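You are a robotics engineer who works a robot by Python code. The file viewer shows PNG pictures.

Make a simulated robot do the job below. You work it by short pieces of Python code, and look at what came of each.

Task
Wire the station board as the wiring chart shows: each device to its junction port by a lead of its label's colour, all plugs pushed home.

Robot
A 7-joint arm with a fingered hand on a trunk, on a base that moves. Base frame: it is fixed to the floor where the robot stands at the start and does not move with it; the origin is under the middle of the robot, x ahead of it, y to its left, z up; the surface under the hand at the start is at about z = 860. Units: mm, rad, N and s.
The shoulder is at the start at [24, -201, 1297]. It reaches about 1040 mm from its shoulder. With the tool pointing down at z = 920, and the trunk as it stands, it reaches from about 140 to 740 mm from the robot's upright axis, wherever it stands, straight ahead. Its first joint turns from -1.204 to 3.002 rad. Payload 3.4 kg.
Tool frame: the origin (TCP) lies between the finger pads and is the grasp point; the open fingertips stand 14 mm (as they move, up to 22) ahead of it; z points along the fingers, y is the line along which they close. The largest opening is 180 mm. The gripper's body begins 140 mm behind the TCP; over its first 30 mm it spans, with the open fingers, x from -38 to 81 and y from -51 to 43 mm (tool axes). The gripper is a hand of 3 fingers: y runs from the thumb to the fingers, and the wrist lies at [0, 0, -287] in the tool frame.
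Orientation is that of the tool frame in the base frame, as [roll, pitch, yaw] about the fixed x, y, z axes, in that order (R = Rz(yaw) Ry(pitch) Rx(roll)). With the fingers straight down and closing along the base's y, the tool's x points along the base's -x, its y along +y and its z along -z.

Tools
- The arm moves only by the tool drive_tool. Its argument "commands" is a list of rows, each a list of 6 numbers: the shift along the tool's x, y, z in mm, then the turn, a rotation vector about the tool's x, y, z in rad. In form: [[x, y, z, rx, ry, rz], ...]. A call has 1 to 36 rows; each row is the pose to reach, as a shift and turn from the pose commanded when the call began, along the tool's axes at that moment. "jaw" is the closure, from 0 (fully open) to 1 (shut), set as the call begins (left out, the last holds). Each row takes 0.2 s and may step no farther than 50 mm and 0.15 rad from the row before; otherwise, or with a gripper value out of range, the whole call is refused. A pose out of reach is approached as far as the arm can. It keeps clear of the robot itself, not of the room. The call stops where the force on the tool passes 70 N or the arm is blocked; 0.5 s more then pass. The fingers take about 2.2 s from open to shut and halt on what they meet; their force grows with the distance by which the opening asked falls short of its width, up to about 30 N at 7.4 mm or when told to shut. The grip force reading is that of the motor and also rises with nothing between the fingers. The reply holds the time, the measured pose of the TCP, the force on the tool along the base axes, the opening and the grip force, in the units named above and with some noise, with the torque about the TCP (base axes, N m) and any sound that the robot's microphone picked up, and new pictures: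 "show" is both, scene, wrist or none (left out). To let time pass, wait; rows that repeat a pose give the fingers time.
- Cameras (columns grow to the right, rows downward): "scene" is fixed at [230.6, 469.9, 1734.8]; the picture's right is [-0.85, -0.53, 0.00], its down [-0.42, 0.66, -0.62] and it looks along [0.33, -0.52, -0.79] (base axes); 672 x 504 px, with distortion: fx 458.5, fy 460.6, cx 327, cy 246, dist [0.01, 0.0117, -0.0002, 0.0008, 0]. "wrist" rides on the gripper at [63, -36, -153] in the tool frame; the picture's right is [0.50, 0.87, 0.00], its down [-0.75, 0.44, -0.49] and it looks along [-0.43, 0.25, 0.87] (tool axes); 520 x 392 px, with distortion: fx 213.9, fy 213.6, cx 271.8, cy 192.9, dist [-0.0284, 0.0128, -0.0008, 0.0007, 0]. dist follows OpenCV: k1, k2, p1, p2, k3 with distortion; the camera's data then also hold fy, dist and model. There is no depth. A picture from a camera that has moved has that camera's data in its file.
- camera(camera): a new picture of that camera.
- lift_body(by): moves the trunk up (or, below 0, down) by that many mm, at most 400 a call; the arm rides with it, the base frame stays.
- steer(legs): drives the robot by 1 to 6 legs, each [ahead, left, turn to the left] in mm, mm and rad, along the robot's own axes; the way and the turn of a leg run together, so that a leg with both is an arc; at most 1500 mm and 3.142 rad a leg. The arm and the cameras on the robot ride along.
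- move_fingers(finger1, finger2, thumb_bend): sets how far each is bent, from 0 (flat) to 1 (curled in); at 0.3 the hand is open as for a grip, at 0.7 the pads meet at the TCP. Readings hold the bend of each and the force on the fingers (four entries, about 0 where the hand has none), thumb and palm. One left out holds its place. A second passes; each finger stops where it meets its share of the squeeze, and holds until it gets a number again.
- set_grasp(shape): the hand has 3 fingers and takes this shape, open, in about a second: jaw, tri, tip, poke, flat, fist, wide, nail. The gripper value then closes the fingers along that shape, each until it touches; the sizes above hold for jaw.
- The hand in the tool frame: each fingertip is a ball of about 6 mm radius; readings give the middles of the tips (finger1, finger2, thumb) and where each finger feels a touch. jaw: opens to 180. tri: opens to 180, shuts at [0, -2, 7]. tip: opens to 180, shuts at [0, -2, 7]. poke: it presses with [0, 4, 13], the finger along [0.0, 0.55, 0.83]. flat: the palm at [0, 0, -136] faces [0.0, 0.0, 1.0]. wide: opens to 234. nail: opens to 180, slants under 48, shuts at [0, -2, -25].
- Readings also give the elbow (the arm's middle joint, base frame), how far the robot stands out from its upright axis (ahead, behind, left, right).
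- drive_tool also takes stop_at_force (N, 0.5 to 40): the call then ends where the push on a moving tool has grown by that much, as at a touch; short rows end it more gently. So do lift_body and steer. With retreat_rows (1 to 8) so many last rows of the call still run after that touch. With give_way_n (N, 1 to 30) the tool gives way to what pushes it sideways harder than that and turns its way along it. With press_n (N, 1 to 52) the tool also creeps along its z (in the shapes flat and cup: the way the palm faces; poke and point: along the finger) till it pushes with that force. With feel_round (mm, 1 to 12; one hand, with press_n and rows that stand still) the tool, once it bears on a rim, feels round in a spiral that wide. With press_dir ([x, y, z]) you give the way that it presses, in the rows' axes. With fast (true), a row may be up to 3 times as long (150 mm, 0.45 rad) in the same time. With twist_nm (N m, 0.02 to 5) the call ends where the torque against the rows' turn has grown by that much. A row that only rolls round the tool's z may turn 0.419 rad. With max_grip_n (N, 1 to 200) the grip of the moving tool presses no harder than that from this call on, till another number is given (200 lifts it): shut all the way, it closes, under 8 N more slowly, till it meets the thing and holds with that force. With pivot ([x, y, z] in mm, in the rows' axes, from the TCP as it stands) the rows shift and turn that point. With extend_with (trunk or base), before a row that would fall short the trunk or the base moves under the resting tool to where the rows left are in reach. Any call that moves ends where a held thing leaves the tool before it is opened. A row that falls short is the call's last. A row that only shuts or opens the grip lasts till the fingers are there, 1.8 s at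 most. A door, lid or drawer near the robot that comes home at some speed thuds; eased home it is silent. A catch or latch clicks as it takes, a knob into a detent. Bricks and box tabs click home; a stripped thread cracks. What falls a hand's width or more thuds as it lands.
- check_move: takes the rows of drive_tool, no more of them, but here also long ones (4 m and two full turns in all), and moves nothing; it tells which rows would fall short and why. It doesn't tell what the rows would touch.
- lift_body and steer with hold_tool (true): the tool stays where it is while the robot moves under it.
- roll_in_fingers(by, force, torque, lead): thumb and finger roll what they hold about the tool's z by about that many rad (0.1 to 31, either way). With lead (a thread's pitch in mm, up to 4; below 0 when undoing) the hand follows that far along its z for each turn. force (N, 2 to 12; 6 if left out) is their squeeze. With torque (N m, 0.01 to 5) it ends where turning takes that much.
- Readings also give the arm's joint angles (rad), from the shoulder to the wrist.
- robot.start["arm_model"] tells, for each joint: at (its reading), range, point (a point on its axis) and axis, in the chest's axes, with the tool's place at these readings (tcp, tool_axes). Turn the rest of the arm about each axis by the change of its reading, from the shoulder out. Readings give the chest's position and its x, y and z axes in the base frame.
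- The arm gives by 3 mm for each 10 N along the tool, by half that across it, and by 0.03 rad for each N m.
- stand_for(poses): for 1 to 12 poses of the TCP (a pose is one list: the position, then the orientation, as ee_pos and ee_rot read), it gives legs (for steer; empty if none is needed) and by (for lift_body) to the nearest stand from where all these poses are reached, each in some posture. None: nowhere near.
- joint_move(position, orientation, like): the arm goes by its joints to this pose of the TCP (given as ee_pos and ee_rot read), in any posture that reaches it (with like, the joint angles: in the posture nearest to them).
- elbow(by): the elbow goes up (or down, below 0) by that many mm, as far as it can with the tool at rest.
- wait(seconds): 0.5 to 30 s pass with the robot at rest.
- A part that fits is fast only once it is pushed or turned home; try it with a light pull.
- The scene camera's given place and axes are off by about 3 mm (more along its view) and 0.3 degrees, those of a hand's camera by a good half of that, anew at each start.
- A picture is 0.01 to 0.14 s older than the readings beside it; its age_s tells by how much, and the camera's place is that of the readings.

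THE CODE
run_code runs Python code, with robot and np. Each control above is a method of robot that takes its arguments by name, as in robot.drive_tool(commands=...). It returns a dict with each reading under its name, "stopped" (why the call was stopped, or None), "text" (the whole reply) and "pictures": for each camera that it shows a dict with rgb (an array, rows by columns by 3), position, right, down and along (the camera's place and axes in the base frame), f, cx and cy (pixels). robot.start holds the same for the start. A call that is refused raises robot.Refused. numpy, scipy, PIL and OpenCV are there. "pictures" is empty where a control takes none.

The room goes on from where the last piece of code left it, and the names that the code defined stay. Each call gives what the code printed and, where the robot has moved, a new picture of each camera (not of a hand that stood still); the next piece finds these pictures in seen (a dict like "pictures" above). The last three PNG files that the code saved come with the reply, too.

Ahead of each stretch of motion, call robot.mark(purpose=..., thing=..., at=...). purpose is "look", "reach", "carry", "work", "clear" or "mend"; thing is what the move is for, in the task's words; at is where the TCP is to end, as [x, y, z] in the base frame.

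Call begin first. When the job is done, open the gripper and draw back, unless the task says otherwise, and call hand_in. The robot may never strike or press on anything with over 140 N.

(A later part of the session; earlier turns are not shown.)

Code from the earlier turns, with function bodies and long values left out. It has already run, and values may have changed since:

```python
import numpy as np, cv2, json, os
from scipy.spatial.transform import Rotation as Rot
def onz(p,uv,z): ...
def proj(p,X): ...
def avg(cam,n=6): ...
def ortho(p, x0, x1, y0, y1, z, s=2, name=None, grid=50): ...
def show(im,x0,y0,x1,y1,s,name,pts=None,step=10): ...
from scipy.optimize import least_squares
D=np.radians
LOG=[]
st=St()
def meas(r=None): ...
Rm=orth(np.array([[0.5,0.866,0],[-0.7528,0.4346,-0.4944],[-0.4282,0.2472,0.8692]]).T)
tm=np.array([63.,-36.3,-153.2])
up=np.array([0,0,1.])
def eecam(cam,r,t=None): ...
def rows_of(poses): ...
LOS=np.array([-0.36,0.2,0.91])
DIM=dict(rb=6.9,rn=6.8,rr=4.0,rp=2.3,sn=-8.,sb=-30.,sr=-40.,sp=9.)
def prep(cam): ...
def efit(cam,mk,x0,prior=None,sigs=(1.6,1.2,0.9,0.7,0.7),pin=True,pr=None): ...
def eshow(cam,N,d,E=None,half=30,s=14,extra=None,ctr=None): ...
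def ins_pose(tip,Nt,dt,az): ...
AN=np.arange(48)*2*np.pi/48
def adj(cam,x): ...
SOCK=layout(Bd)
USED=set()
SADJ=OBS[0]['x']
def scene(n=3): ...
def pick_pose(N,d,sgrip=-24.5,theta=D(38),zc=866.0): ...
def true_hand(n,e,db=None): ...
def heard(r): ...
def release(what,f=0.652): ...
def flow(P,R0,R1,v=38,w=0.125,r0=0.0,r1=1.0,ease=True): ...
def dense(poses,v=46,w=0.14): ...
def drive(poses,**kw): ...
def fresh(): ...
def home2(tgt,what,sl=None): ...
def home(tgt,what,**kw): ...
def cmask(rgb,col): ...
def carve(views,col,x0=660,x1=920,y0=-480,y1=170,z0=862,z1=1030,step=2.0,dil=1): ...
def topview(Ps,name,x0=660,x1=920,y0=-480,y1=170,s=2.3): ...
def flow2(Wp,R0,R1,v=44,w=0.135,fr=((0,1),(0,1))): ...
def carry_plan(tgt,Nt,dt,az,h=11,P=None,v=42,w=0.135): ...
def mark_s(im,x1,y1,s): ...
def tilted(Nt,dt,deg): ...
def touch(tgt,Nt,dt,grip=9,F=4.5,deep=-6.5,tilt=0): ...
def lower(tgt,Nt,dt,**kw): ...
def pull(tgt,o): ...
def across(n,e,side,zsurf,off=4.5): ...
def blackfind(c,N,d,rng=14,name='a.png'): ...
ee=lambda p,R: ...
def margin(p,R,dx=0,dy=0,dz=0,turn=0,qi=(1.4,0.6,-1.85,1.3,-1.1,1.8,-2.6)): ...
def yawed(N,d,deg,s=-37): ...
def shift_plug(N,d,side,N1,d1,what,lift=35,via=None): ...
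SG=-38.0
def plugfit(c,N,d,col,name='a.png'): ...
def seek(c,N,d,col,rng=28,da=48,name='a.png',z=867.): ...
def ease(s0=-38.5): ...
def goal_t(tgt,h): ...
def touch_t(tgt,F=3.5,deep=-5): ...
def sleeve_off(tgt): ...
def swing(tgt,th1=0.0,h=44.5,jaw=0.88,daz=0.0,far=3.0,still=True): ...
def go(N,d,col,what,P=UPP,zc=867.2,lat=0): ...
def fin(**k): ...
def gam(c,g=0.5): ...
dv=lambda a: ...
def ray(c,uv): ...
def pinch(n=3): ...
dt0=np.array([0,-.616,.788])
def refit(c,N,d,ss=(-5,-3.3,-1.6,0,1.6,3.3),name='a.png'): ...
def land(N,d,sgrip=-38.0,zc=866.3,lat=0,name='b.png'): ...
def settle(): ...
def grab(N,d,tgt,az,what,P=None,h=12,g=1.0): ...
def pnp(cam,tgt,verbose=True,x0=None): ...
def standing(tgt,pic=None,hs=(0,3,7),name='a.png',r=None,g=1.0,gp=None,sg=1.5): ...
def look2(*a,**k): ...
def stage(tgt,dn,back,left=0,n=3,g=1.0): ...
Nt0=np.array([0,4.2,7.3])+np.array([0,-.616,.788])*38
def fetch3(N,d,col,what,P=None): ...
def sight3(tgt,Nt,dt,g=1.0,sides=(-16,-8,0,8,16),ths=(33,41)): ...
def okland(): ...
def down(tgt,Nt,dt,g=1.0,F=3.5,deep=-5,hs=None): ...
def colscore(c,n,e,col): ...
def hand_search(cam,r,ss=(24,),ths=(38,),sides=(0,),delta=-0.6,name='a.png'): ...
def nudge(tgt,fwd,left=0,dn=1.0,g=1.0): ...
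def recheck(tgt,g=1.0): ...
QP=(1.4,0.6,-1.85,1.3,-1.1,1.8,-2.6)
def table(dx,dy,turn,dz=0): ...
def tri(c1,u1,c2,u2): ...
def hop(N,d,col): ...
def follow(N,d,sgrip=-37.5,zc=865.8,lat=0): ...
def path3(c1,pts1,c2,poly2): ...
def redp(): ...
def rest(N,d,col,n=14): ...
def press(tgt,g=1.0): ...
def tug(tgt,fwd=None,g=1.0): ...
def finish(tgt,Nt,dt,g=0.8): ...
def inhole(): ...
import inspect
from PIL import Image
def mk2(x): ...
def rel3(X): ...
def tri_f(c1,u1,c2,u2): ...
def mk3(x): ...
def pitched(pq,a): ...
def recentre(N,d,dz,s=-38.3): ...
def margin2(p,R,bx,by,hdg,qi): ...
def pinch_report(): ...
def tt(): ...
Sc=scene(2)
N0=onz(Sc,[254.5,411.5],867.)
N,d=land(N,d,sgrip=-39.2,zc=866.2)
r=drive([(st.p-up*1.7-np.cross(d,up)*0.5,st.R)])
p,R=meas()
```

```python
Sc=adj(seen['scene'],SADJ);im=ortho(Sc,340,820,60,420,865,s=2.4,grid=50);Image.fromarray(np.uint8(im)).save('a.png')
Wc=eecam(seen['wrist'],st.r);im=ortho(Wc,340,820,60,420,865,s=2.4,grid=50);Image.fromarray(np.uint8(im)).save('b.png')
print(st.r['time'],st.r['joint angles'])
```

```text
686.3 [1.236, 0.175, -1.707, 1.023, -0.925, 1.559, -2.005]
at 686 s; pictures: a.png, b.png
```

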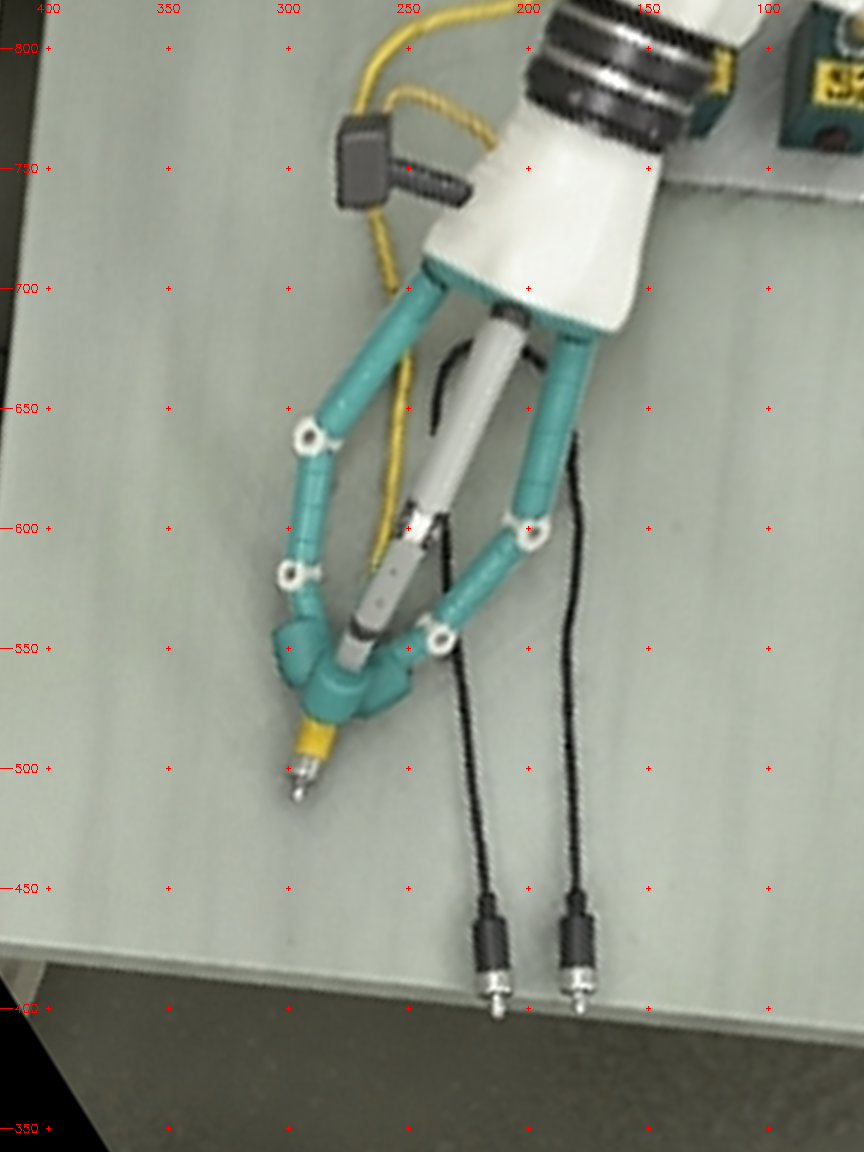

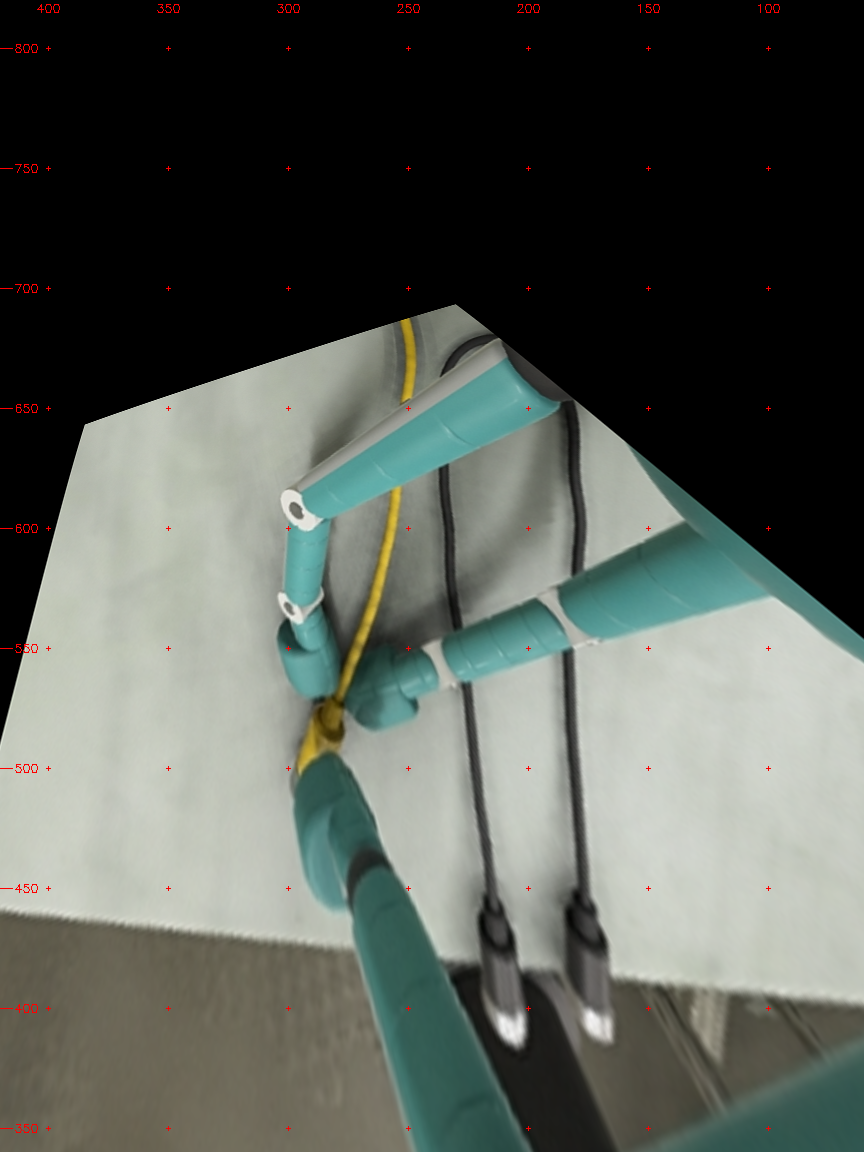

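```python
p,R=meas();st.p,st.R=p,R
def pit(a): return R@Rot.from_rotvec([a,0,0]).as_matrix()
sg=1 if pit(0.5)[2,2]<R[2,2] else -1
W_=[((543,277,894),.13),((570,251,902),.275),((600,224,899),.42),((625,211,888),.565),((643,208,877.5),.71),((658,208,873.4),.85),((684,208,872.9),.9),((710,208,872.9),.9),((724,208,872.9),.9),((728,208,872.9),.9)]
ps=[(np.array(w,float),pit(sg*a)) for w,a in W_]
print(sg,ps[-1][1].round(2),len(dense(ps,49,0.147)))
q=np.array(st.r['joint angles'])
for pq,Rq in ps:
    m=margin(pq,Rq,qi=q);q=m[3];print(m[:4],(pq+Rq@np.array([0,6,7.])).round(1))
```

```text
-1 [[ 0.39  0.92 -0.  ]
 [ 0.92 -0.39  0.  ]
 [-0.   -0.   -1.  ]] 10
(0.52, 6, 0.0, array([ 1.31,  0.22, -1.71,  1.17, -1.  ,  1.49, -1.9 ])) [542.5 277.2 884.8]
(0.54, 6, 0.0, array([ 1.39,  0.27, -1.72,  1.24, -1.08,  1.47, -1.86])) [570.7 250.7 892.8]
(0.57, 6, 0.0, array([ 1.45,  0.31, -1.74,  1.29, -1.17,  1.44, -1.84])) [601.9 223.2 890. ]
(0.62, 6, 0.0, array([ 1.49,  0.31, -1.77,  1.32, -1.27,  1.38, -1.8 ])) [628.1 209.7 879.4]
(0.68, 6, 0.0, array([ 1.53,  0.3 , -1.81,  1.37, -1.38,  1.33, -1.72])) [647.2 206.2 869.5]
(0.67, 2, 0.0, array([ 1.57,  0.27, -1.85,  1.42, -1.5 ,  1.29, -1.62])) [663.2 205.8 866.1]
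(0.64, 2, 0.0, array([ 1.58,  0.24, -1.85,  1.36, -1.52,  1.29, -1.64])) [689.5 205.7 865.9]
(0.62, 2, 0.0, array([ 1.57,  0.22, -1.84,  1.26, -1.51,  1.3 , -1.71])) [715.5 205.7 865.9]
(0.6, 2, 0.0, array([ 1.56,  0.2 , -1.84,  1.2 , -1.5 ,  1.3 , -1.76])) [729.5 205.7 865.9]
(0.6, 2, 0.0, array([ 1.56,  0.2 , -1.84,  1.19, -1.49,  1.3 , -1.77])) [733.5 205.7 865.9]
at 686 s; pictures: none, as the robot has not moved
```

```python
W_=[((542,278,894),.13),((564,250,902),.275),((590,222,898),.42),((610,210,886),.565),((624,208,876.5),.71),((640,208,873.4),.85),((668,208,872.9),.9),((696,208,872.9),.9),((716,208,872.9),.9),((725,208,872.9),.9)]
ps=[(np.array(w,float),pit(sg*a)) for w,a in W_]
robot.mark(purpose='mend',thing='black lead: draw it back from the table edge',at=[725.,208.,873.])
r=drive(ps,jaw=0.92,show='both');print(r['time'],r['stopped'],r['ee_pos'],r['force'],r['finger forces'],r['fingertips'],heard(r))
```

```text
688.9 None [722.9, 208.9, 874.2] [-2.3, 0.5, 6.6] [2.5, 3.8, 0.0, 0.0, 0.0, 0.0] [[11.3, 6.1, 7.6], [-10.8, 6.8, 6.7], [-0.1, -12.7, 8.6]] []
at 689 s; pictures: scene, wrist
```

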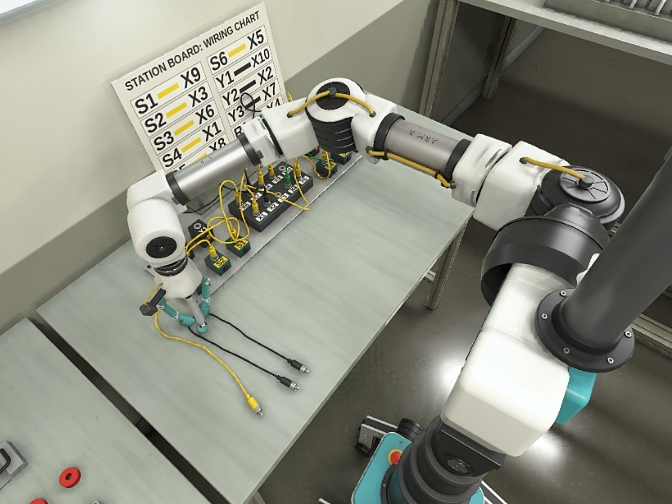

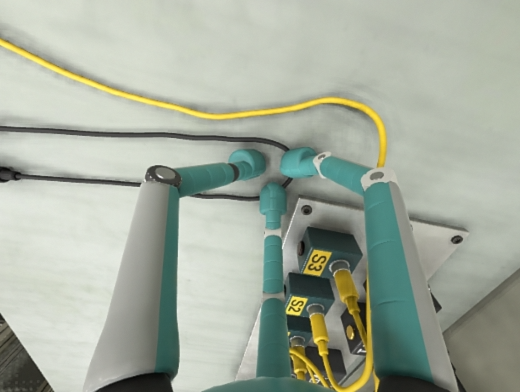

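```python
Sc=adj(seen['scene'],SADJ)
L2a=(onz(Sc,[295,387],867.),dv(5));L2b=(onz(Sc,[305.5,371],867.),dv(3));La=(onz(Sc,[260.5,412],867.),dv(-20))
for i in range(3):
    r_=robot.camera(camera='scene');Sc=adj(r_['pictures']['scene'],SADJ);print(r_.get('time'))
    L2a=seek(Sc,*L2a,'k',rng=14,da=15,name=None);L2b=seek(Sc,*L2b,'k',rng=14,da=15,name=None);La=seek(Sc,*La,'y',rng=14,da=15,name=None)
im=ortho(Sc,380,900,0,420,865,s=2.2,grid=50);Image.fromarray(np.uint8(im)).save('a.png')
```

```text
None
plug [465.9 218.9 867. ] yaw 3.4 match 34 rms 0.29 n=146 moved [ 1.1 -1.1]
plug [468.4 180.5 867. ] yaw 1.6 match 35 rms 0.27 n=146 moved [ 2.9 -1.9]
plug [495.5 294.4 867. ] yaw -18.4 match 35 rms 0.34 n=146 moved [2.8 0.8]
None
plug [465.8 219.7 867. ] yaw 1.9 match 34 rms 0.29 n=144 moved [-0.1  0.7]
plug [468.4 180.5 867. ] yaw 1.6 match 35 rms 0.28 n=145 moved [-0. -0.]
plug [495.6 294.7 867. ] yaw -19.0 match 35 rms 0.34 n=146 moved [0.1 0.3]
None
plug [465.8 219.6 867. ] yaw 2.0 match 34 rms 0.29 n=144 moved [-0.  -0.1]
plug [468.4 180.5 867. ] yaw 1.6 match 35 rms 0.27 n=145 moved [ 0. -0.]
plug [495.5 294.4 867. ] yaw -18.5 match 36 rms 0.33 n=146 moved [-0.1 -0.3]
at 691 s; pictures: a.png
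```

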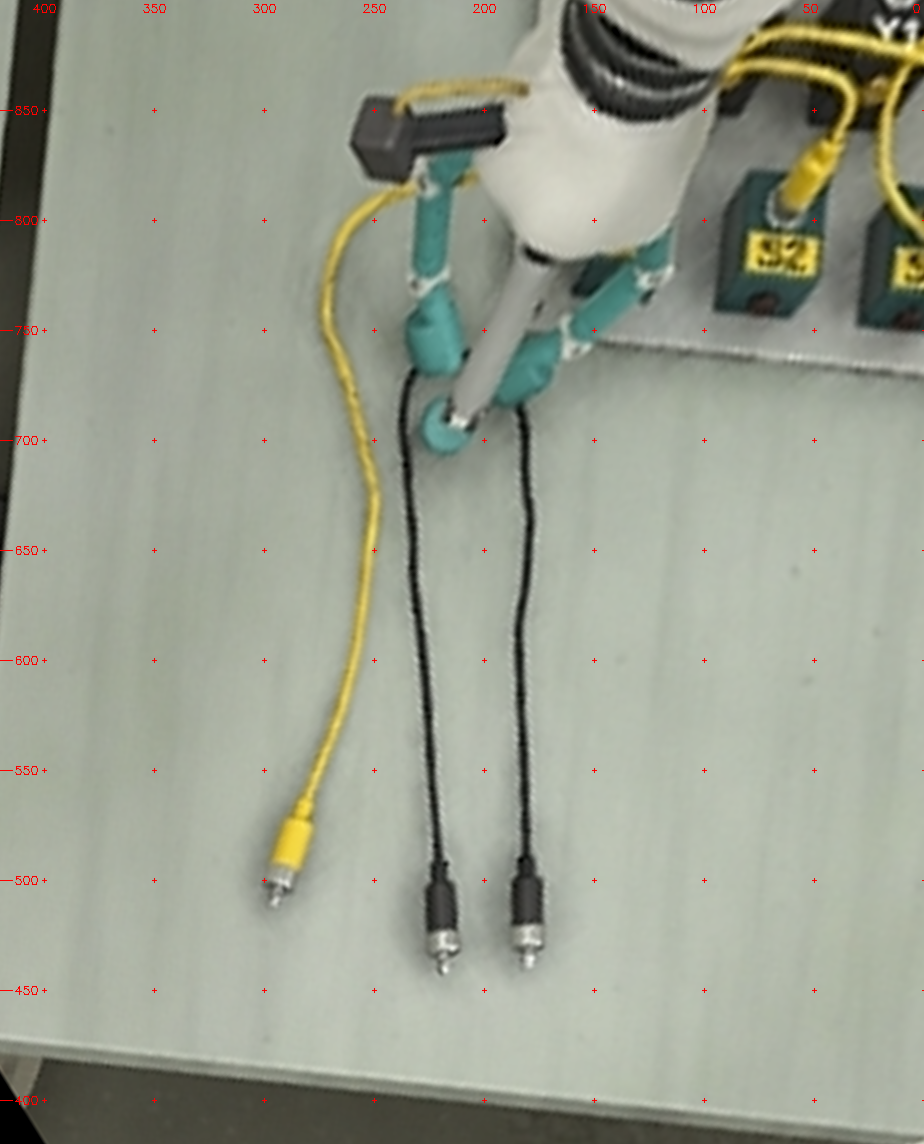

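```python
st.col='k';N,d=L2b
p,R=meas();st.p,st.R=p,R
pp,Rp=pick_pose(N,d,sgrip=SG,zc=867.2);pre=pp-Rp@LOS*26+up*4
ps=flow([p,p+[-10,0,45],pre+[40,0,45],pre],R,Rp,v=40,w=0.14,r0=0.1,r1=0.97)
t=robot.check_move(commands=rows_of(ps+[(pp,Rp)]))['text'];print(t,len(ps))
if 'every row is in reach' in t:
    robot.mark(purpose='reach',thing='first plug of the black lead, for Y1',at=[float(v) for v in pp])
    r=drive(ps,max_grip_n=9);print(r['time'],r['stopped'],r['ee_pos'],r['joint angles'])
    fin(finger1=0.662,finger2=0.662,thumb_bend=0.632);fresh()
    c=eecam(st.r['pictures']['wrist'],st.r);st.cam=c;n,e=seek(c,N,d,'k',rng=12,da=15,name=None);N,d=refit(c,n,e)
```

```text
every row is in reach
fingertips at the last pose, as now bent (base frame): [[508.0, 192.0, 865.0], [509.0, 169.0, 865.0], [496.0, 180.0, 882.0]] 11
694.0 None [524.2, 188.5, 897.6] [1.33, 0.166, -1.791, 1.033, -0.995, 1.831, -2.304]
   695.0 [0.66, 0.66, 0.64] [0.1, 0.0] [[12.8, 7.2, 8.1], [-14.3, 8.5, 7.5]] None z [887.  886.2] Fz 0.19
plug [453.1 179.3 867. ] yaw 0.6 match 22 rms 0.22 n=91 moved [-15.3  -1.2]
plug [453.1 179.3 867. ] yaw 0.5 score 83 rms 0.23 n=91 moved [0. 0.] others [('83', 0.0), ('83', 0.0), ('83', 0.0), ('83', 0.0), ('39', -5.1)]
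at 695 s; pictures: scene, wrist, a.png
```

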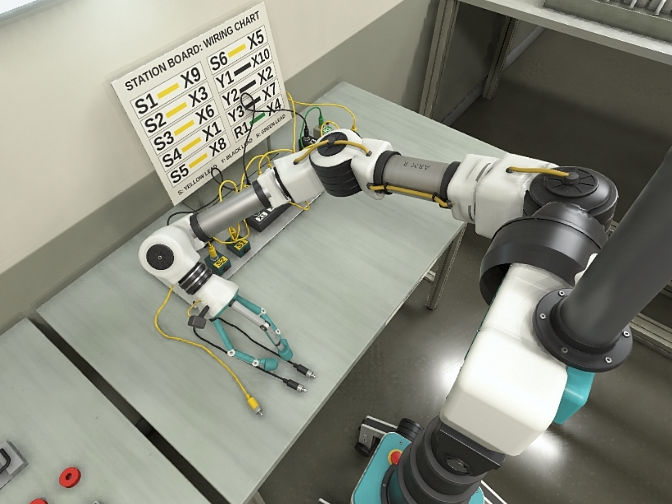

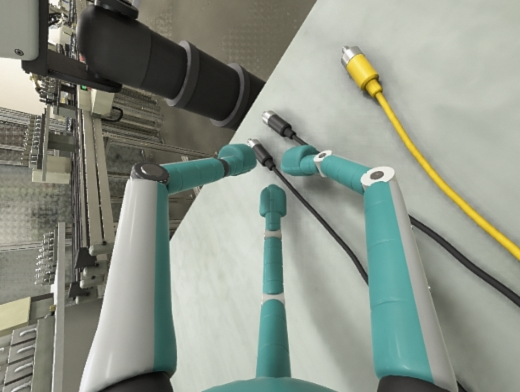

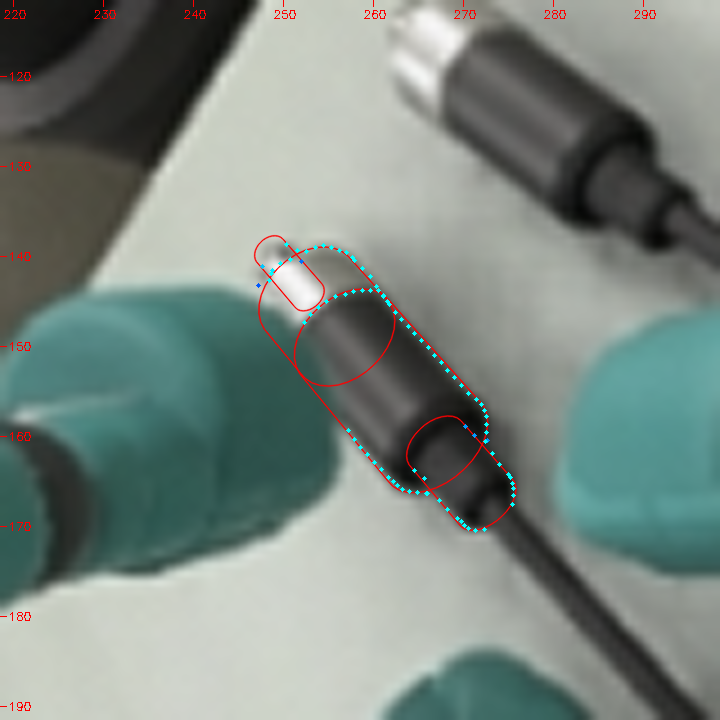

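```python
import time,re
t=time.time();n,e=seek(c,N+d*3,d,'k',rng=12,da=5,name=None);print(time.time()-t)
t=time.time();n,e=refit(c,N,d,ss=(-2,0,2),name=None);print(time.time()-t)
print(r_.keys(),r_['text'][:300],{k:v for k,v in r_['pictures']['scene'].items() if k!='rgb'})
for L in LOG:
    if 395<L['time']<575 and L.get('touch') and L['ee_pos'][2]<882 and L['shape']=='fingers': print(L['time'],L['ee_pos'][2],L['force'][2],L['finger forces'][:2],L['fingertips'][:2])
```

```text
plug [453.1 179.3 867. ] yaw 0.6 match 27 rms 0.23 n=91 moved [3. 0.]
0.22565674781799316
plug [453.1 179.3 867. ] yaw 0.6 score 83 rms 0.23 n=91 moved [-0. -0.] others [('83', -0.0), ('83', -0.0)]
0.3563101291656494
dict_keys(['stopped', 'text', 'taken', 'pictures']) taken {'position': array([ 230.6,  469.9, 1734.8]), 'right': array([-0.85, -0.53,  0.  ]), 'down': array([-0.42,  0.66, -0.62]), 'along': array([ 0.33, -0.52, -0.79]), 'f': 458.5, 'cx': 327.0, 'cy': 246.0, 'fy': 460.6, 'dist': array([ 0.01,  0.01, -0.  ,  0.  ,  0.  ]), 'model': 'radial', 'age_s': 0.071}
401.6 876.4 3.8 [1.7, 1.5] [[13.2, 7.3, 7.5], [-13.1, 6.5, 7.0]]
403.1 876.3 -0.8 [3.1, 3.2] [[6.4, 3.8, 6.6], [-10.0, 3.8, 8.1]]
404.1 876.6 1.0 [4.2, 4.6] [[8.6, 4.2, 8.8], [-8.2, 5.7, 8.2]]
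422.0 876.9 3.0 [1.6, 1.5] [[13.3, 7.1, 7.5], [-13.3, 7.3, 7.1]]
423.4 875.5 0.0 [3.3, 3.7] [[8.2, 4.9, 7.6], [-8.8, 5.0, 7.8]]
442.1 876.3 1.0 [0.3, 0.4] [[12.6, 6.3, 6.5], [-13.2, 6.9, 6.9]]
443.0 877.0 4.7 [2.4, 2.9] [[12.6, 6.3, 6.5], [-13.2, 6.9, 6.9]]
444.5 876.2 2.4 [4.3, 4.7] [[8.1, 5.2, 8.0], [-9.1, 4.6, 7.9]]
465.4 876.1 3.0 [2.4, 0.4] [[13.0, 5.6, 6.8], [-10.6, 6.2, 7.4]]
471.5 875.8 4.2 [2.8, 1.7] [[13.0, 5.6, 6.8], [-10.6, 6.2, 7.4]]
473.7 874.8 1.7 [2.9, 4.4] [[8.5, 5.1, 7.3], [-10.6, 4.7, 7.4]]
474.7 875.6 1.5 [6.2, 4.7] [[9.2, 3.8, 9.4], [-8.1, 3.5, 7.7]]
492.5 877.5 0.8 [0.6, 0.6] [[13.0, 7.2, 7.2], [-13.1, 7.2, 8.1]]
493.2 876.9 4.5 [1.7, 2.0] [[12.8, 6.1, 5.3], [-13.2, 6.8, 7.5]]
494.7 876.0 1.1 [2.9, 3.8] [[7.3, 6.4, 6.2], [-9.2, 5.7, 7.3]]
496.2 875.8 0.0 [3.2, 3.1] [[10.2, 3.9, 7.1], [-5.8, 4.7, 6.6]]
497.2 876.1 2.1 [6.1, 4.7] [[7.8, 4.8, 8.1], [-7.9, 1.3, 7.8]]
513.0 877.0 2.5 [1.7, 1.5] [[13.0, 7.1, 6.5], [-13.1, 7.0, 6.7]]
514.4 874.9 1.7 [3.0, 2.7] [[8.6, 5.1, 7.8], [-8.4, 5.1, 8.0]]
515.8 875.0 -0.9 [3.9, 3.8] [[7.5, 3.3, 8.1], [-9.3, 2.9, 8.3]]
531.9 876.2 0.6 [0.6, 1.2] [[13.2, 6.8, 6.9], [-12.6, 7.5, 7.2]]
532.9 876.8 -0.2 [2.0, 2.0] [[10.5, 5.0, 8.2], [-7.7, 5.7, 8.3]]
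533.8 877.0 0.3 [5.1, 5.1] [[8.7, 4.9, 8.4], [-8.0, 3.5, 8.0]]
551.3 876.3 2.8 [1.9, 1.9] [[12.9, 6.7, 6.7], [-12.8, 7.1, 6.6]]
552.6 875.1 0.8 [3.1, 3.3] [[7.8, 4.8, 7.4], [-9.2, 3.9, 7.8]]
553.5 875.1 -0.2 [4.3, 4.4] [[9.0, 4.0, 9.3], [-6.7, 3.8, 8.5]]
570.5 876.3 3.3 [1.3, 1.3] [[13.4, 7.3, 7.6], [-13.6, 7.8, 7.2]]
571.5 876.0 0.5 [3.3, 3.4] [[7.9, 3.5, 8.2], [-8.0, 4.0, 7.7]]
at 695 s; pictures: none, as the robot has not moved
```

```python
tc=dict(c);tc['position']=tm;tc['right'],tc['down'],tc['along']=Rm.T
def onpl(uv,n):
    v=ray(tc,uv)[0];return tm+v*(-(tm@n)/(v@n))
TJ=[onpl([222,166],np.array([1,0,0.])),onpl([148,178],np.array([1,0,0.]))];print(np.round(TJ))
nf=np.array([0.5,-0.866,0]);nf2=np.array([0.5,0.866,0])
FJ=[onpl([273,238],nf2),onpl([274,298],nf2)];print(np.round(FJ))
print({k:v.round(0) for k,v in SOCK.items()})
for az in (3,8):
    ph,Rh=ins_pose(SOCK['Y1']-up*10,Nt0,dt0,D(az));print(az,[(ph+Rh@x).round(0) for x in TJ+FJ+[f*[-1,1,1] for f in FJ]])
for az in (24,):
    ph,Rh=ins_pose(SOCK['X10']-up*10,Nt0,dt0,D(az));print(az,[(ph+Rh@x).round(0) for x in TJ+FJ+[f*[-1,1,1] for f in FJ]])
```

```text
[[  0. -38. -23.]
 [  0. -64. -68.]]
[[  70.  -40. -162.]
 [  68.  -39. -157.]]
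{'X1': array([786., -80., 899.]), 'X6': array([842., -86., 899.]), 'X2': array([ 782., -120.,  899.]), 'X7': array([ 838., -126.,  899.]), 'X3': array([ 778., -160.,  899.]), 'X8': array([ 834., -165.,  899.]), 'X4': array([ 774., -199.,  899.]), 'X9': array([ 830., -205.,  899.]), 'X5': array([ 769., -239.,  899.]), 'X10': array([ 825., -245.,  899.]), 'S1': array([780.,  11., 895.]), 'S4': array([ 744., -327.,  895.]), 'S2': array([786.,  76., 895.]), 'S5': array([ 737., -392.,  895.]), 'S3': array([793., 141., 895.]), 'S6': array([ 730., -456.,  895.]), 'Y1': array([871.,  34., 911.]), 'Y2': array([878., 100., 911.]), 'Y3': array([ 828., -368.,  911.]), 'R1': array([ 821., -434.,  911.])}
3 [array([819.,  37., 947.]), array([771.,  39., 966.]), array([ 735.,  111., 1055.]), array([ 739.,  109., 1052.]), array([ 728.,  -28., 1055.]), array([ 732.,  -27., 1052.])]
8 [array([820.,  41., 947.]), array([772.,  48., 966.]), array([ 742.,  123., 1055.]), array([ 746.,  120., 1052.]), array([ 723.,  -16., 1055.]), array([ 727.,  -14., 1052.])]
24 [array([ 778., -224.,  935.]), array([ 734., -205.,  954.]), array([ 726., -125., 1043.]), array([ 729., -128., 1040.]), array([ 670., -252., 1043.]), array([ 674., -252., 1040.])]
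at 695 s; pictures: none, as the robot has not moved
```

```python
def look(N,d,col,rng=12,pic=None):
    c=eecam(pic if pic is not None else robot.camera(camera='wrist')['pictures']['wrist'],st.r);st.cam=c
    n,e=seek(c,N,d,col,rng=rng,da=5,name=None)
    if col=='y':n,e=refit(c,n,e,ss=(-5,-2.5,0,2),name=None)
    return n,e
def tipsin(N,d):
    p,R=meas();st.T=(np.array(st.r['fingertips'])@R.T+p-N)@np.array([d,np.cross(d,up),up]).T;print('   tips',st.T[:2].round(1).tolist(),'F',st.r['force'][2],st.r['finger forces'][:2]);return st.T[:2].mean(0)
def pick(N,d,col,zc=865.5,guess=0):
    n1,e1=look(N+d*guess,d,col,rng=14);n2,e2=look(n1,e1,col,rng=4)
    mv=(n2-n1)@e2>0.9;print('moving' if mv else 'at rest');N,d=n2,e2
    st.p,st.R=meas();pp,Rp=pick_pose(N+d*(10.0 if mv else 0),d,sgrip=-38.6,zc=zc)
    ps=[(pp+up*14+(st.p-pp)*[.25,.25,0]+d*1.5,Rp),(pp+up*6+d*1.5,Rp),(pp+up*1.8+d*0.8,Rp),(pp,Rp)]
    r=drive(ps,show='wrist',max_grip_n=10);print('landed',r['time'])
    Np=N+d*(6.5 if mv else 0);N2,d=look(Np,d,col,rng=6,pic=r['pictures']['wrist']);mv=(N2-N)@d>3.5;N=N2;T=tipsin(N,d)
    f=np.mean(r['finger forces'][:2]);s=T[0]-(3.2 if mv else 0)
    if f<1.1 or f>3.4 or abs(T[1])>2.6 or not -41<s<-34.5:
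        lead=3.5 if mv else 0;sh=d*((-38.3-s+lead) if (mv or not -40.5<s<-35.5) else 0)-np.cross(d,up)*T[1]*0.7;dz=float(np.clip((f-2.0)*1.0,-1.8,2.5))
        big=np.linalg.norm(sh)>2.5
        r=drive(([(st.p+sh*0.8+up*(dz+3.5),st.R)] if big else [])+[(st.p+sh+up*dz,st.R)],show='wrist');print('adjusted',r['time'],sh.round(1),dz)
        N2,d=look(N+d*lead,d,col,rng=4,pic=r['pictures']['wrist']);mv=(N2-N)@d>2.0;N=N2;T=tipsin(N,d);s=T[0]-(3.2 if mv else 0)
        if abs(T[1])>3.5 or not -41.5<s<-33.5: print('NOT PLACED');return N,d,False
    for fv in (0.694,0.703):
        r=fin(finger1=fv,finger2=fv)
        if min(r['finger forces'][:2])>3.6 and r['mean force'][2]<1.0:break
    T=np.array(r['fingertips'][:2]);p,R=meas();hw=np.linalg.norm(T[0]-T[1])/2;zt=(T@R.T+p)[:,2]
    ok=min(r['finger forces'][:2])>3.0 and 7.4<hw<9.6 and zt.mean()<868.6;print('hw %.1f'%hw,'ok',ok)
    return N,d,ok
N,d,ok=pick(N,d,'k',guess=5)
if ok:
    P=dict(via=[st.p+[28,-6,55],np.array([630,130,1030.]),np.array([770,62,1072.]),np.array([845,39,1035.])],last=(-4,0,25),fr=((0,.03,.8,1),(0,0,1,1)),v=38)
    st.T[:2,2]=0.5;Nt,dt=grab(N,d,'Y1',D(5),'black plug to Y1',P=P,g=0.55)
```

```text
plug [452.5 179.6 867. ] yaw 0.1 match 28 rms 0.24 n=93 moved [4.4 0.3]
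plug [452.4 179.6 867. ] yaw 0.1 match 26 rms 0.24 n=93 moved [-0. -0.]
at rest
landed 697.1
plug [454. 181. 867.] yaw 0.2 match 28 rms 0.29 n=80 moved [1.5 1.4]
   tips [[-38.1, 13.1, -2.1], [-38.3, -13.1, -0.6]] F 2.6 [1.2, 1.6]
   698.5 [0.69, 0.68, 0.64] [3.4, 3.2] [[7.3, 4.7, 7.2], [-9.8, 4.5, 7.9]] [[3.7, 5.2, 9.3], [-5.9, 5.2, 8.9], None] z [867.1 866.8] Fz 2.72
   699.5 [0.69, 0.68, 0.64] [4.6, 5.6] [[9.1, 3.4, 8.7], [-8.2, 3.7, 8.7]] [[4.3, 4.1, 9.4], [-4.0, 3.9, 9.8], None] z [867.3 867. ] Fz 0.37
hw 8.7 ok True
half width 8.7 centre 0.5 tips z [867.3 867. ] landing z 867.5
expected side -1
carried 703.8 None [861.5, 36.3, 975.5] ff [4.6, 4.9, 0.0, 0.1, 0.0, 0.1] [[8.5, 2.2, 8.0], [-6.7, 7.5, 9.0], [0.5, -22.5, 7.1]] [[4.4, 2.8, 8.8], [-4.0, 4.6, 10.0], None] q [1.716, 0.592, -1.817, 1.621, -2.129, 1.136, -1.826]
score 55 (colour 14) N [-17.39 -10.01  47.58] theta 20.3 side -22.5 tip [-21.21 -13.22  56.25] off x -0.9 n -0.3 s -45.6 rms 0.24 n=75
score 29 (colour 21) N [  7.03 -17.65  35.61] theta 38.4 side 10.5 tip [  8.85 -23.76  43.32] off x -0.4 n -0.8 s -35.8 rms 0.37 n=50
score 27 (colour 20) N [  7.17 -17.66  35.48] theta 38.4 side 10.7 tip [  9.02 -23.77  43.18] off x -0.3 n -0.9 s -35.7 rms 0.36 n=50
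pnp [-0.06  1.31 -0.9   2.45  0.22  2.58] {'Y1': 0.01} TCP shift [ 0.11  1.85 -1.11]
tip - socket [ 14.4 -19.9   9.3] pin dir [ 0.24 -0.4  -0.89] 2.5 s
at 704 s; pictures: scene, wrist, a.png
```

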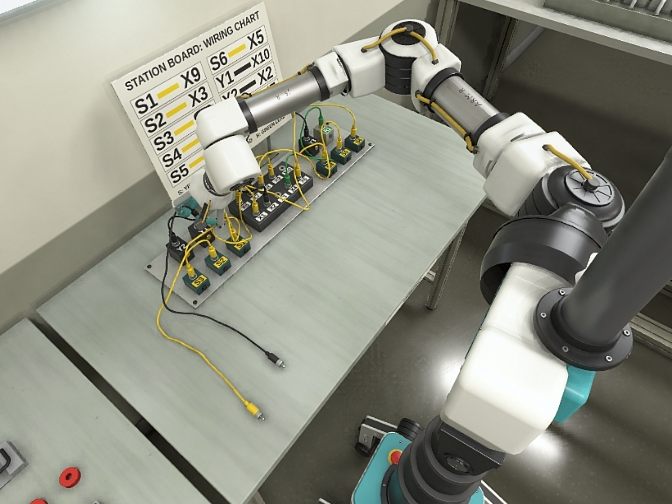

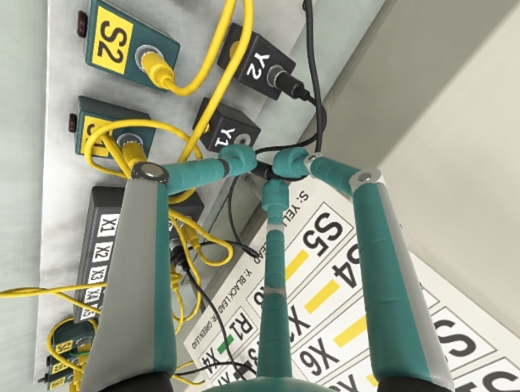

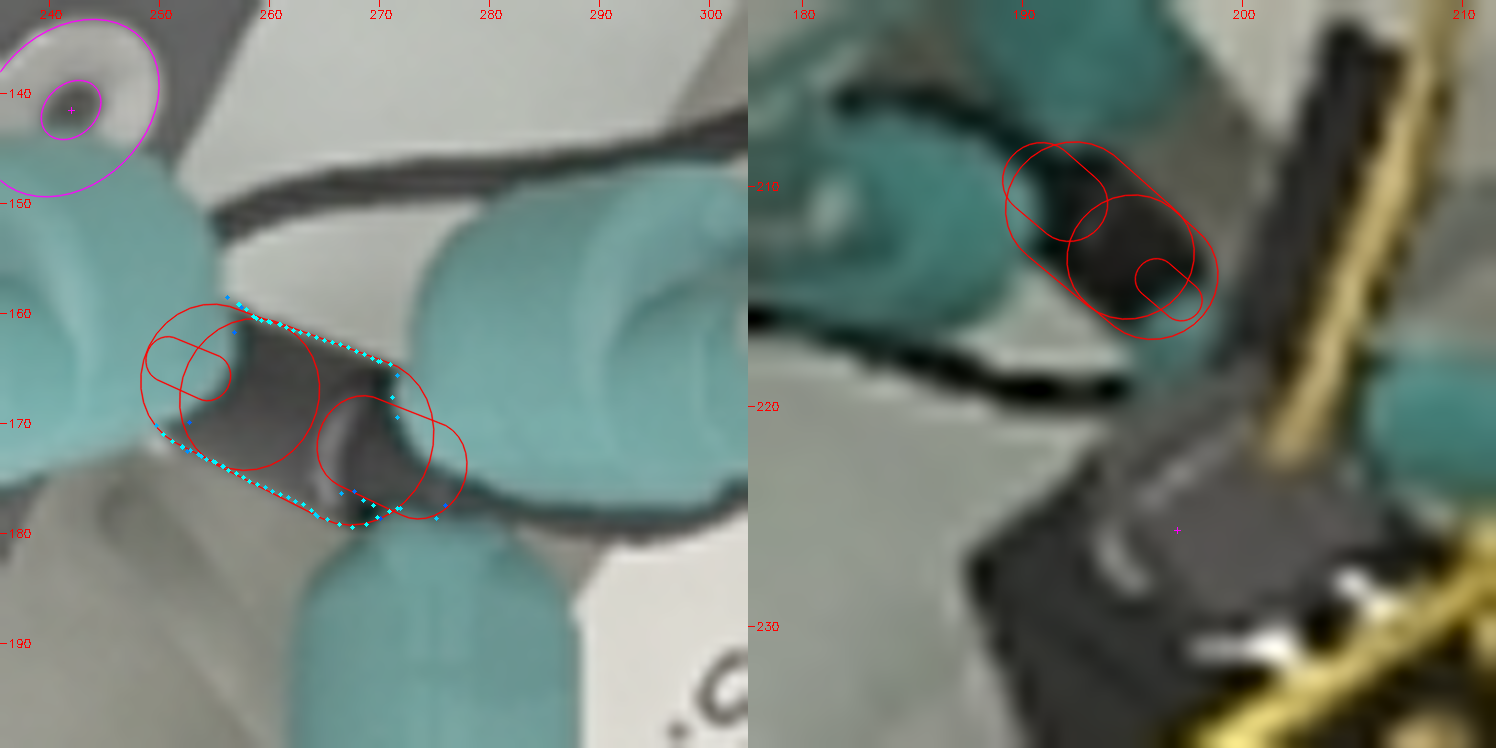

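```python
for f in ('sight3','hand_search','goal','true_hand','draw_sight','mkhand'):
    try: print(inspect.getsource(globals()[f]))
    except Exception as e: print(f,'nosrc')
fresh(); st.r['pictures']['scene']=scene(2)
W=avg('wrist',4);im=np.uint8(255*(W['rgb']/255.)**0.55)
S=st.r['pictures']['scene'];im2=np.uint8(255*(S['rgb']/255.)**0.55)
Image.fromarray(np.hstack([show(im,235,145,290,200,14,None),show(im2,178,195,213,230,22,None)])).save('b.png')
```

```text
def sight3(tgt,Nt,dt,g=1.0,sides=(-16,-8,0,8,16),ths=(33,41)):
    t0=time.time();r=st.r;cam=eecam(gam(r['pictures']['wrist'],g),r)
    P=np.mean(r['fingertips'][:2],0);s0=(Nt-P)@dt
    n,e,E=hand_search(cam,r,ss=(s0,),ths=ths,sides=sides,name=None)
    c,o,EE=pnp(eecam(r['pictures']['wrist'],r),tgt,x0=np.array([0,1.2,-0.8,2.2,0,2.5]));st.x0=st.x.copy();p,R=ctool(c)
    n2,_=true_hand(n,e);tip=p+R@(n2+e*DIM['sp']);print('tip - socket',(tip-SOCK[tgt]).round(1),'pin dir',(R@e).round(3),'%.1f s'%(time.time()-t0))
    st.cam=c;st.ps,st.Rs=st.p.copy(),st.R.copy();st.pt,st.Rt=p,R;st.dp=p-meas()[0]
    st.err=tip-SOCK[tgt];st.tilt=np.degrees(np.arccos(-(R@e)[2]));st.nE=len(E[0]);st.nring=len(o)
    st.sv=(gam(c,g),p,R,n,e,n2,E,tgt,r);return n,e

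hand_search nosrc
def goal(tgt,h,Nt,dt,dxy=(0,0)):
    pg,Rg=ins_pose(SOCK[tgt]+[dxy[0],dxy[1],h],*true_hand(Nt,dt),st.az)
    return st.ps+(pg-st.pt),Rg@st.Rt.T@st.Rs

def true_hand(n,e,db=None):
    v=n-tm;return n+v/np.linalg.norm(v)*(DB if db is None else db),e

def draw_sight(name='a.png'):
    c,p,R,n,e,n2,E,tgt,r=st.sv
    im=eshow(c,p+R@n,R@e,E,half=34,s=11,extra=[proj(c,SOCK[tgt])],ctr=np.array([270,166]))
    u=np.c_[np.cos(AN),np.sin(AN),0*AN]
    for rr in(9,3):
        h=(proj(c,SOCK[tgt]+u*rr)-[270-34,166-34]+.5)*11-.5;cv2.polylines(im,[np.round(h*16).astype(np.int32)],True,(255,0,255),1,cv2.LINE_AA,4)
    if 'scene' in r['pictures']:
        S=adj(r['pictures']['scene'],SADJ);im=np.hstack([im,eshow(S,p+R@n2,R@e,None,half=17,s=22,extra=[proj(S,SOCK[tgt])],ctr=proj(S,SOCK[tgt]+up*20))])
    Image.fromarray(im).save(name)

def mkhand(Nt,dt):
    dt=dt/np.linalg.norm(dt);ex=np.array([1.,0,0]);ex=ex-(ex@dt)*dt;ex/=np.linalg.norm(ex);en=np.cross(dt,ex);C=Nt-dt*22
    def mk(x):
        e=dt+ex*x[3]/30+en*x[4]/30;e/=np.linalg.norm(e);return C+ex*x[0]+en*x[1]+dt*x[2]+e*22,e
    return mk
at 705 s; pictures: b.png
```

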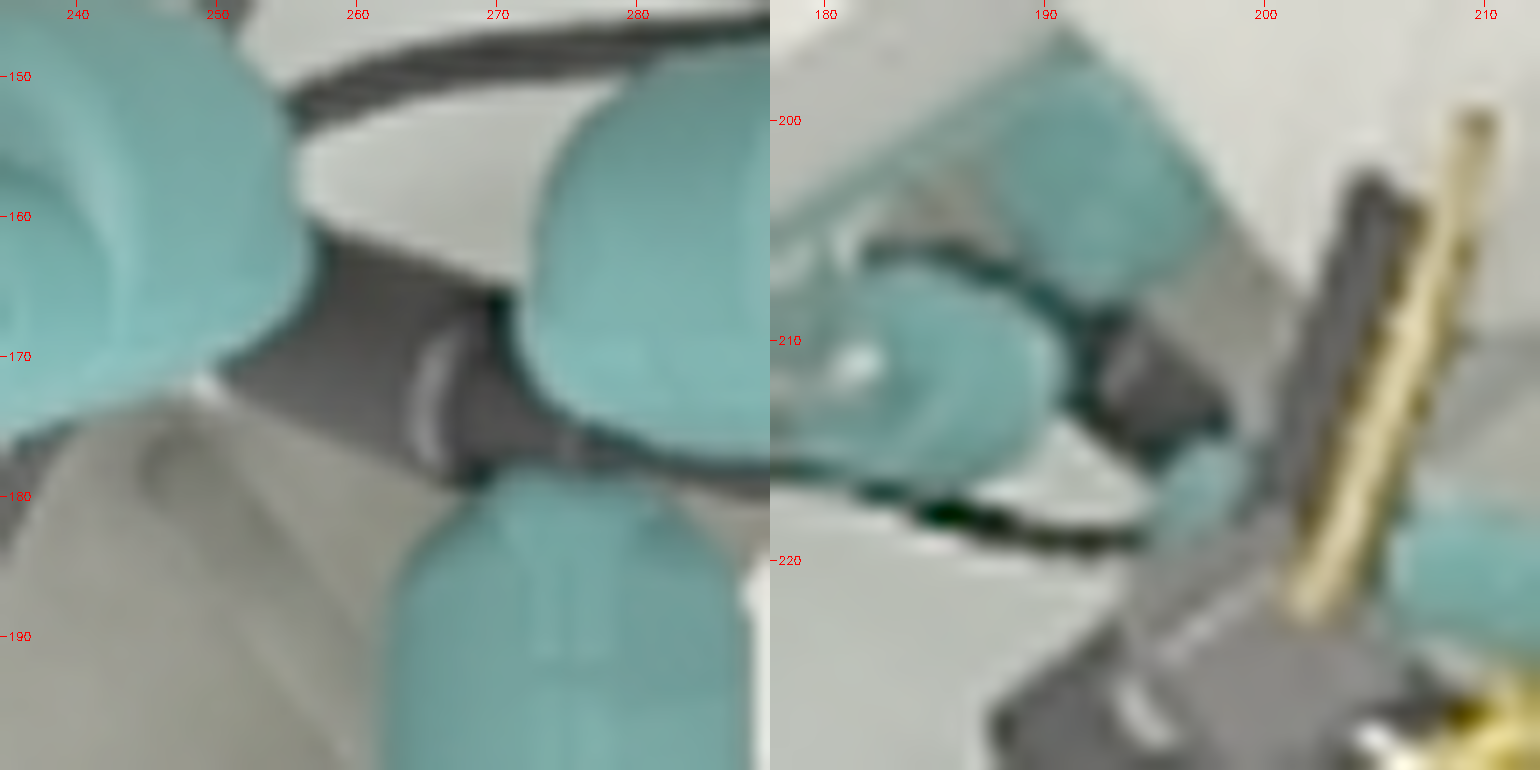

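```python
def toolview(pic):
    t=dict(pic);t['position']=tm;t['right'],t['down'],t['along']=Rm.T;return t
tv=toolview(gam(W,0.55));pr=prep(tv);Pm=np.mean(st.r['fingertips'][:2],0)
def mkp(x):
    th,sd=D(x[0]),D(x[1]);e=np.array([np.sin(sd),-np.sin(th)*np.cos(sd),np.cos(th)*np.cos(sd)]);ex=np.array([1.,0,0]);ex=ex-(ex@e)*e;ex/=np.linalg.norm(ex);en=np.cross(e,ex)
    return Pm+e*x[2]+ex*x[3]+en*x[4],e
def sil(n,e,s,rad,sgn):
    C=n+e*s;v=C-tm;w=np.cross(e,v);w/=np.linalg.norm(w);u1,u2=proj(tv,C+w*rad),proj(tv,C-w*rad)
    return (u1 if (u1[1]-u2[1])*sgn>0 else u2)
def ringleft(n,e,s,rad):
    a=np.cross(e,[1,0,0]);a/=np.linalg.norm(a);b=np.cross(e,a);U=proj(tv,n+e*s+rad*(np.outer(np.cos(AN),a)+np.outer(np.sin(AN),b)));ax=proj(tv,n)-proj(tv,n-e*30);ax/=np.linalg.norm(ax);return U[(U@ax).argmax()],ax
def lm(x):
    n,e=mkp(x);u,ax=ringleft(n,e,DIM['sb'],DIM['rb']-0.6);u2,_=ringleft(n,e,DIM['sr'],DIM['rr']-0.5)
    A=sil(n,e,DIM['sn'],DIM['rb'],1);Bq=sil(n,e,DIM['sb'],DIM['rb'],1);A2=sil(n,e,DIM['sn'],DIM['rb'],-1);B2=sil(n,e,DIM['sb'],DIM['rb'],-1)
    dl=lambda P,a,b:np.cross(b-a,np.array(P)-a)/np.linalg.norm(b-a)
    return np.r_[(A-[250.3,171.7])@ax/0.5,(u-[265.0,172.3])@ax/0.5,(u2-[275.3,175.3])@ax/0.8,dl([252,172.6],A,Bq)/.25,dl([264,178.0],A,Bq)/.25,dl([258,160.6],A2,B2)/.25,dl([270,165.0],A2,B2)/.25,x[3]/0.7,(x[4]+0.3)/0.8,(x[2]-37)/2]
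import warnings;warnings.simplefilter('ignore')
s=least_squares(lm,[35,-22,37,0,0]);print(s.x.round(1),s.fun.round(1),np.sqrt(np.diag(np.linalg.inv(s.jac.T@s.jac))).round(1))
n,e=mkp(s.x);print(n,e)
(n3,e3),x,E,rms=efit(tv,mkp,s.x,prior=lambda x:np.r_[(x[0]-s.x[0])/2.5,(x[2]-s.x[2])/1.0,x[3]/0.7,(x[4]+0.3)/0.8],pin=False,pr=pr,sigs=(1.0,0.8));print(np.round(x,1),rms,len(E[0]),n3,e3)
p,R=st.pt,st.Rt
Image.fromarray(np.hstack([eshow(tv,n,e,None,half=26,s=14),eshow(tv,n3,e3,E,half=26,s=14)])).save('a.png')
Image.fromarray(np.hstack([eshow(gam(S,0.6),p+R@true_hand(a,b)[0],R@b,None,half=13,s=28) for a,b in ((n,e),(n3,e3))])).save('b.png')
```

```text
[ 40.9 -20.8  40.   -1.2   0.7] [-1.4  1.5 -1.  -3.1 -2.9  3.4  3.  -1.7  1.2  1.5] [1.6 0.7 0.7 0.3 0.7]
[-14.4  -18.82  36.86] [-0.36 -0.61  0.71]
[ 33.  -22.3  41.4  -0.9  -0.2] 0.4269723379354501 52 [-15.65 -16.    40.22] [-0.38 -0.5   0.78]
at 705 s; pictures: a.png, b.png
```

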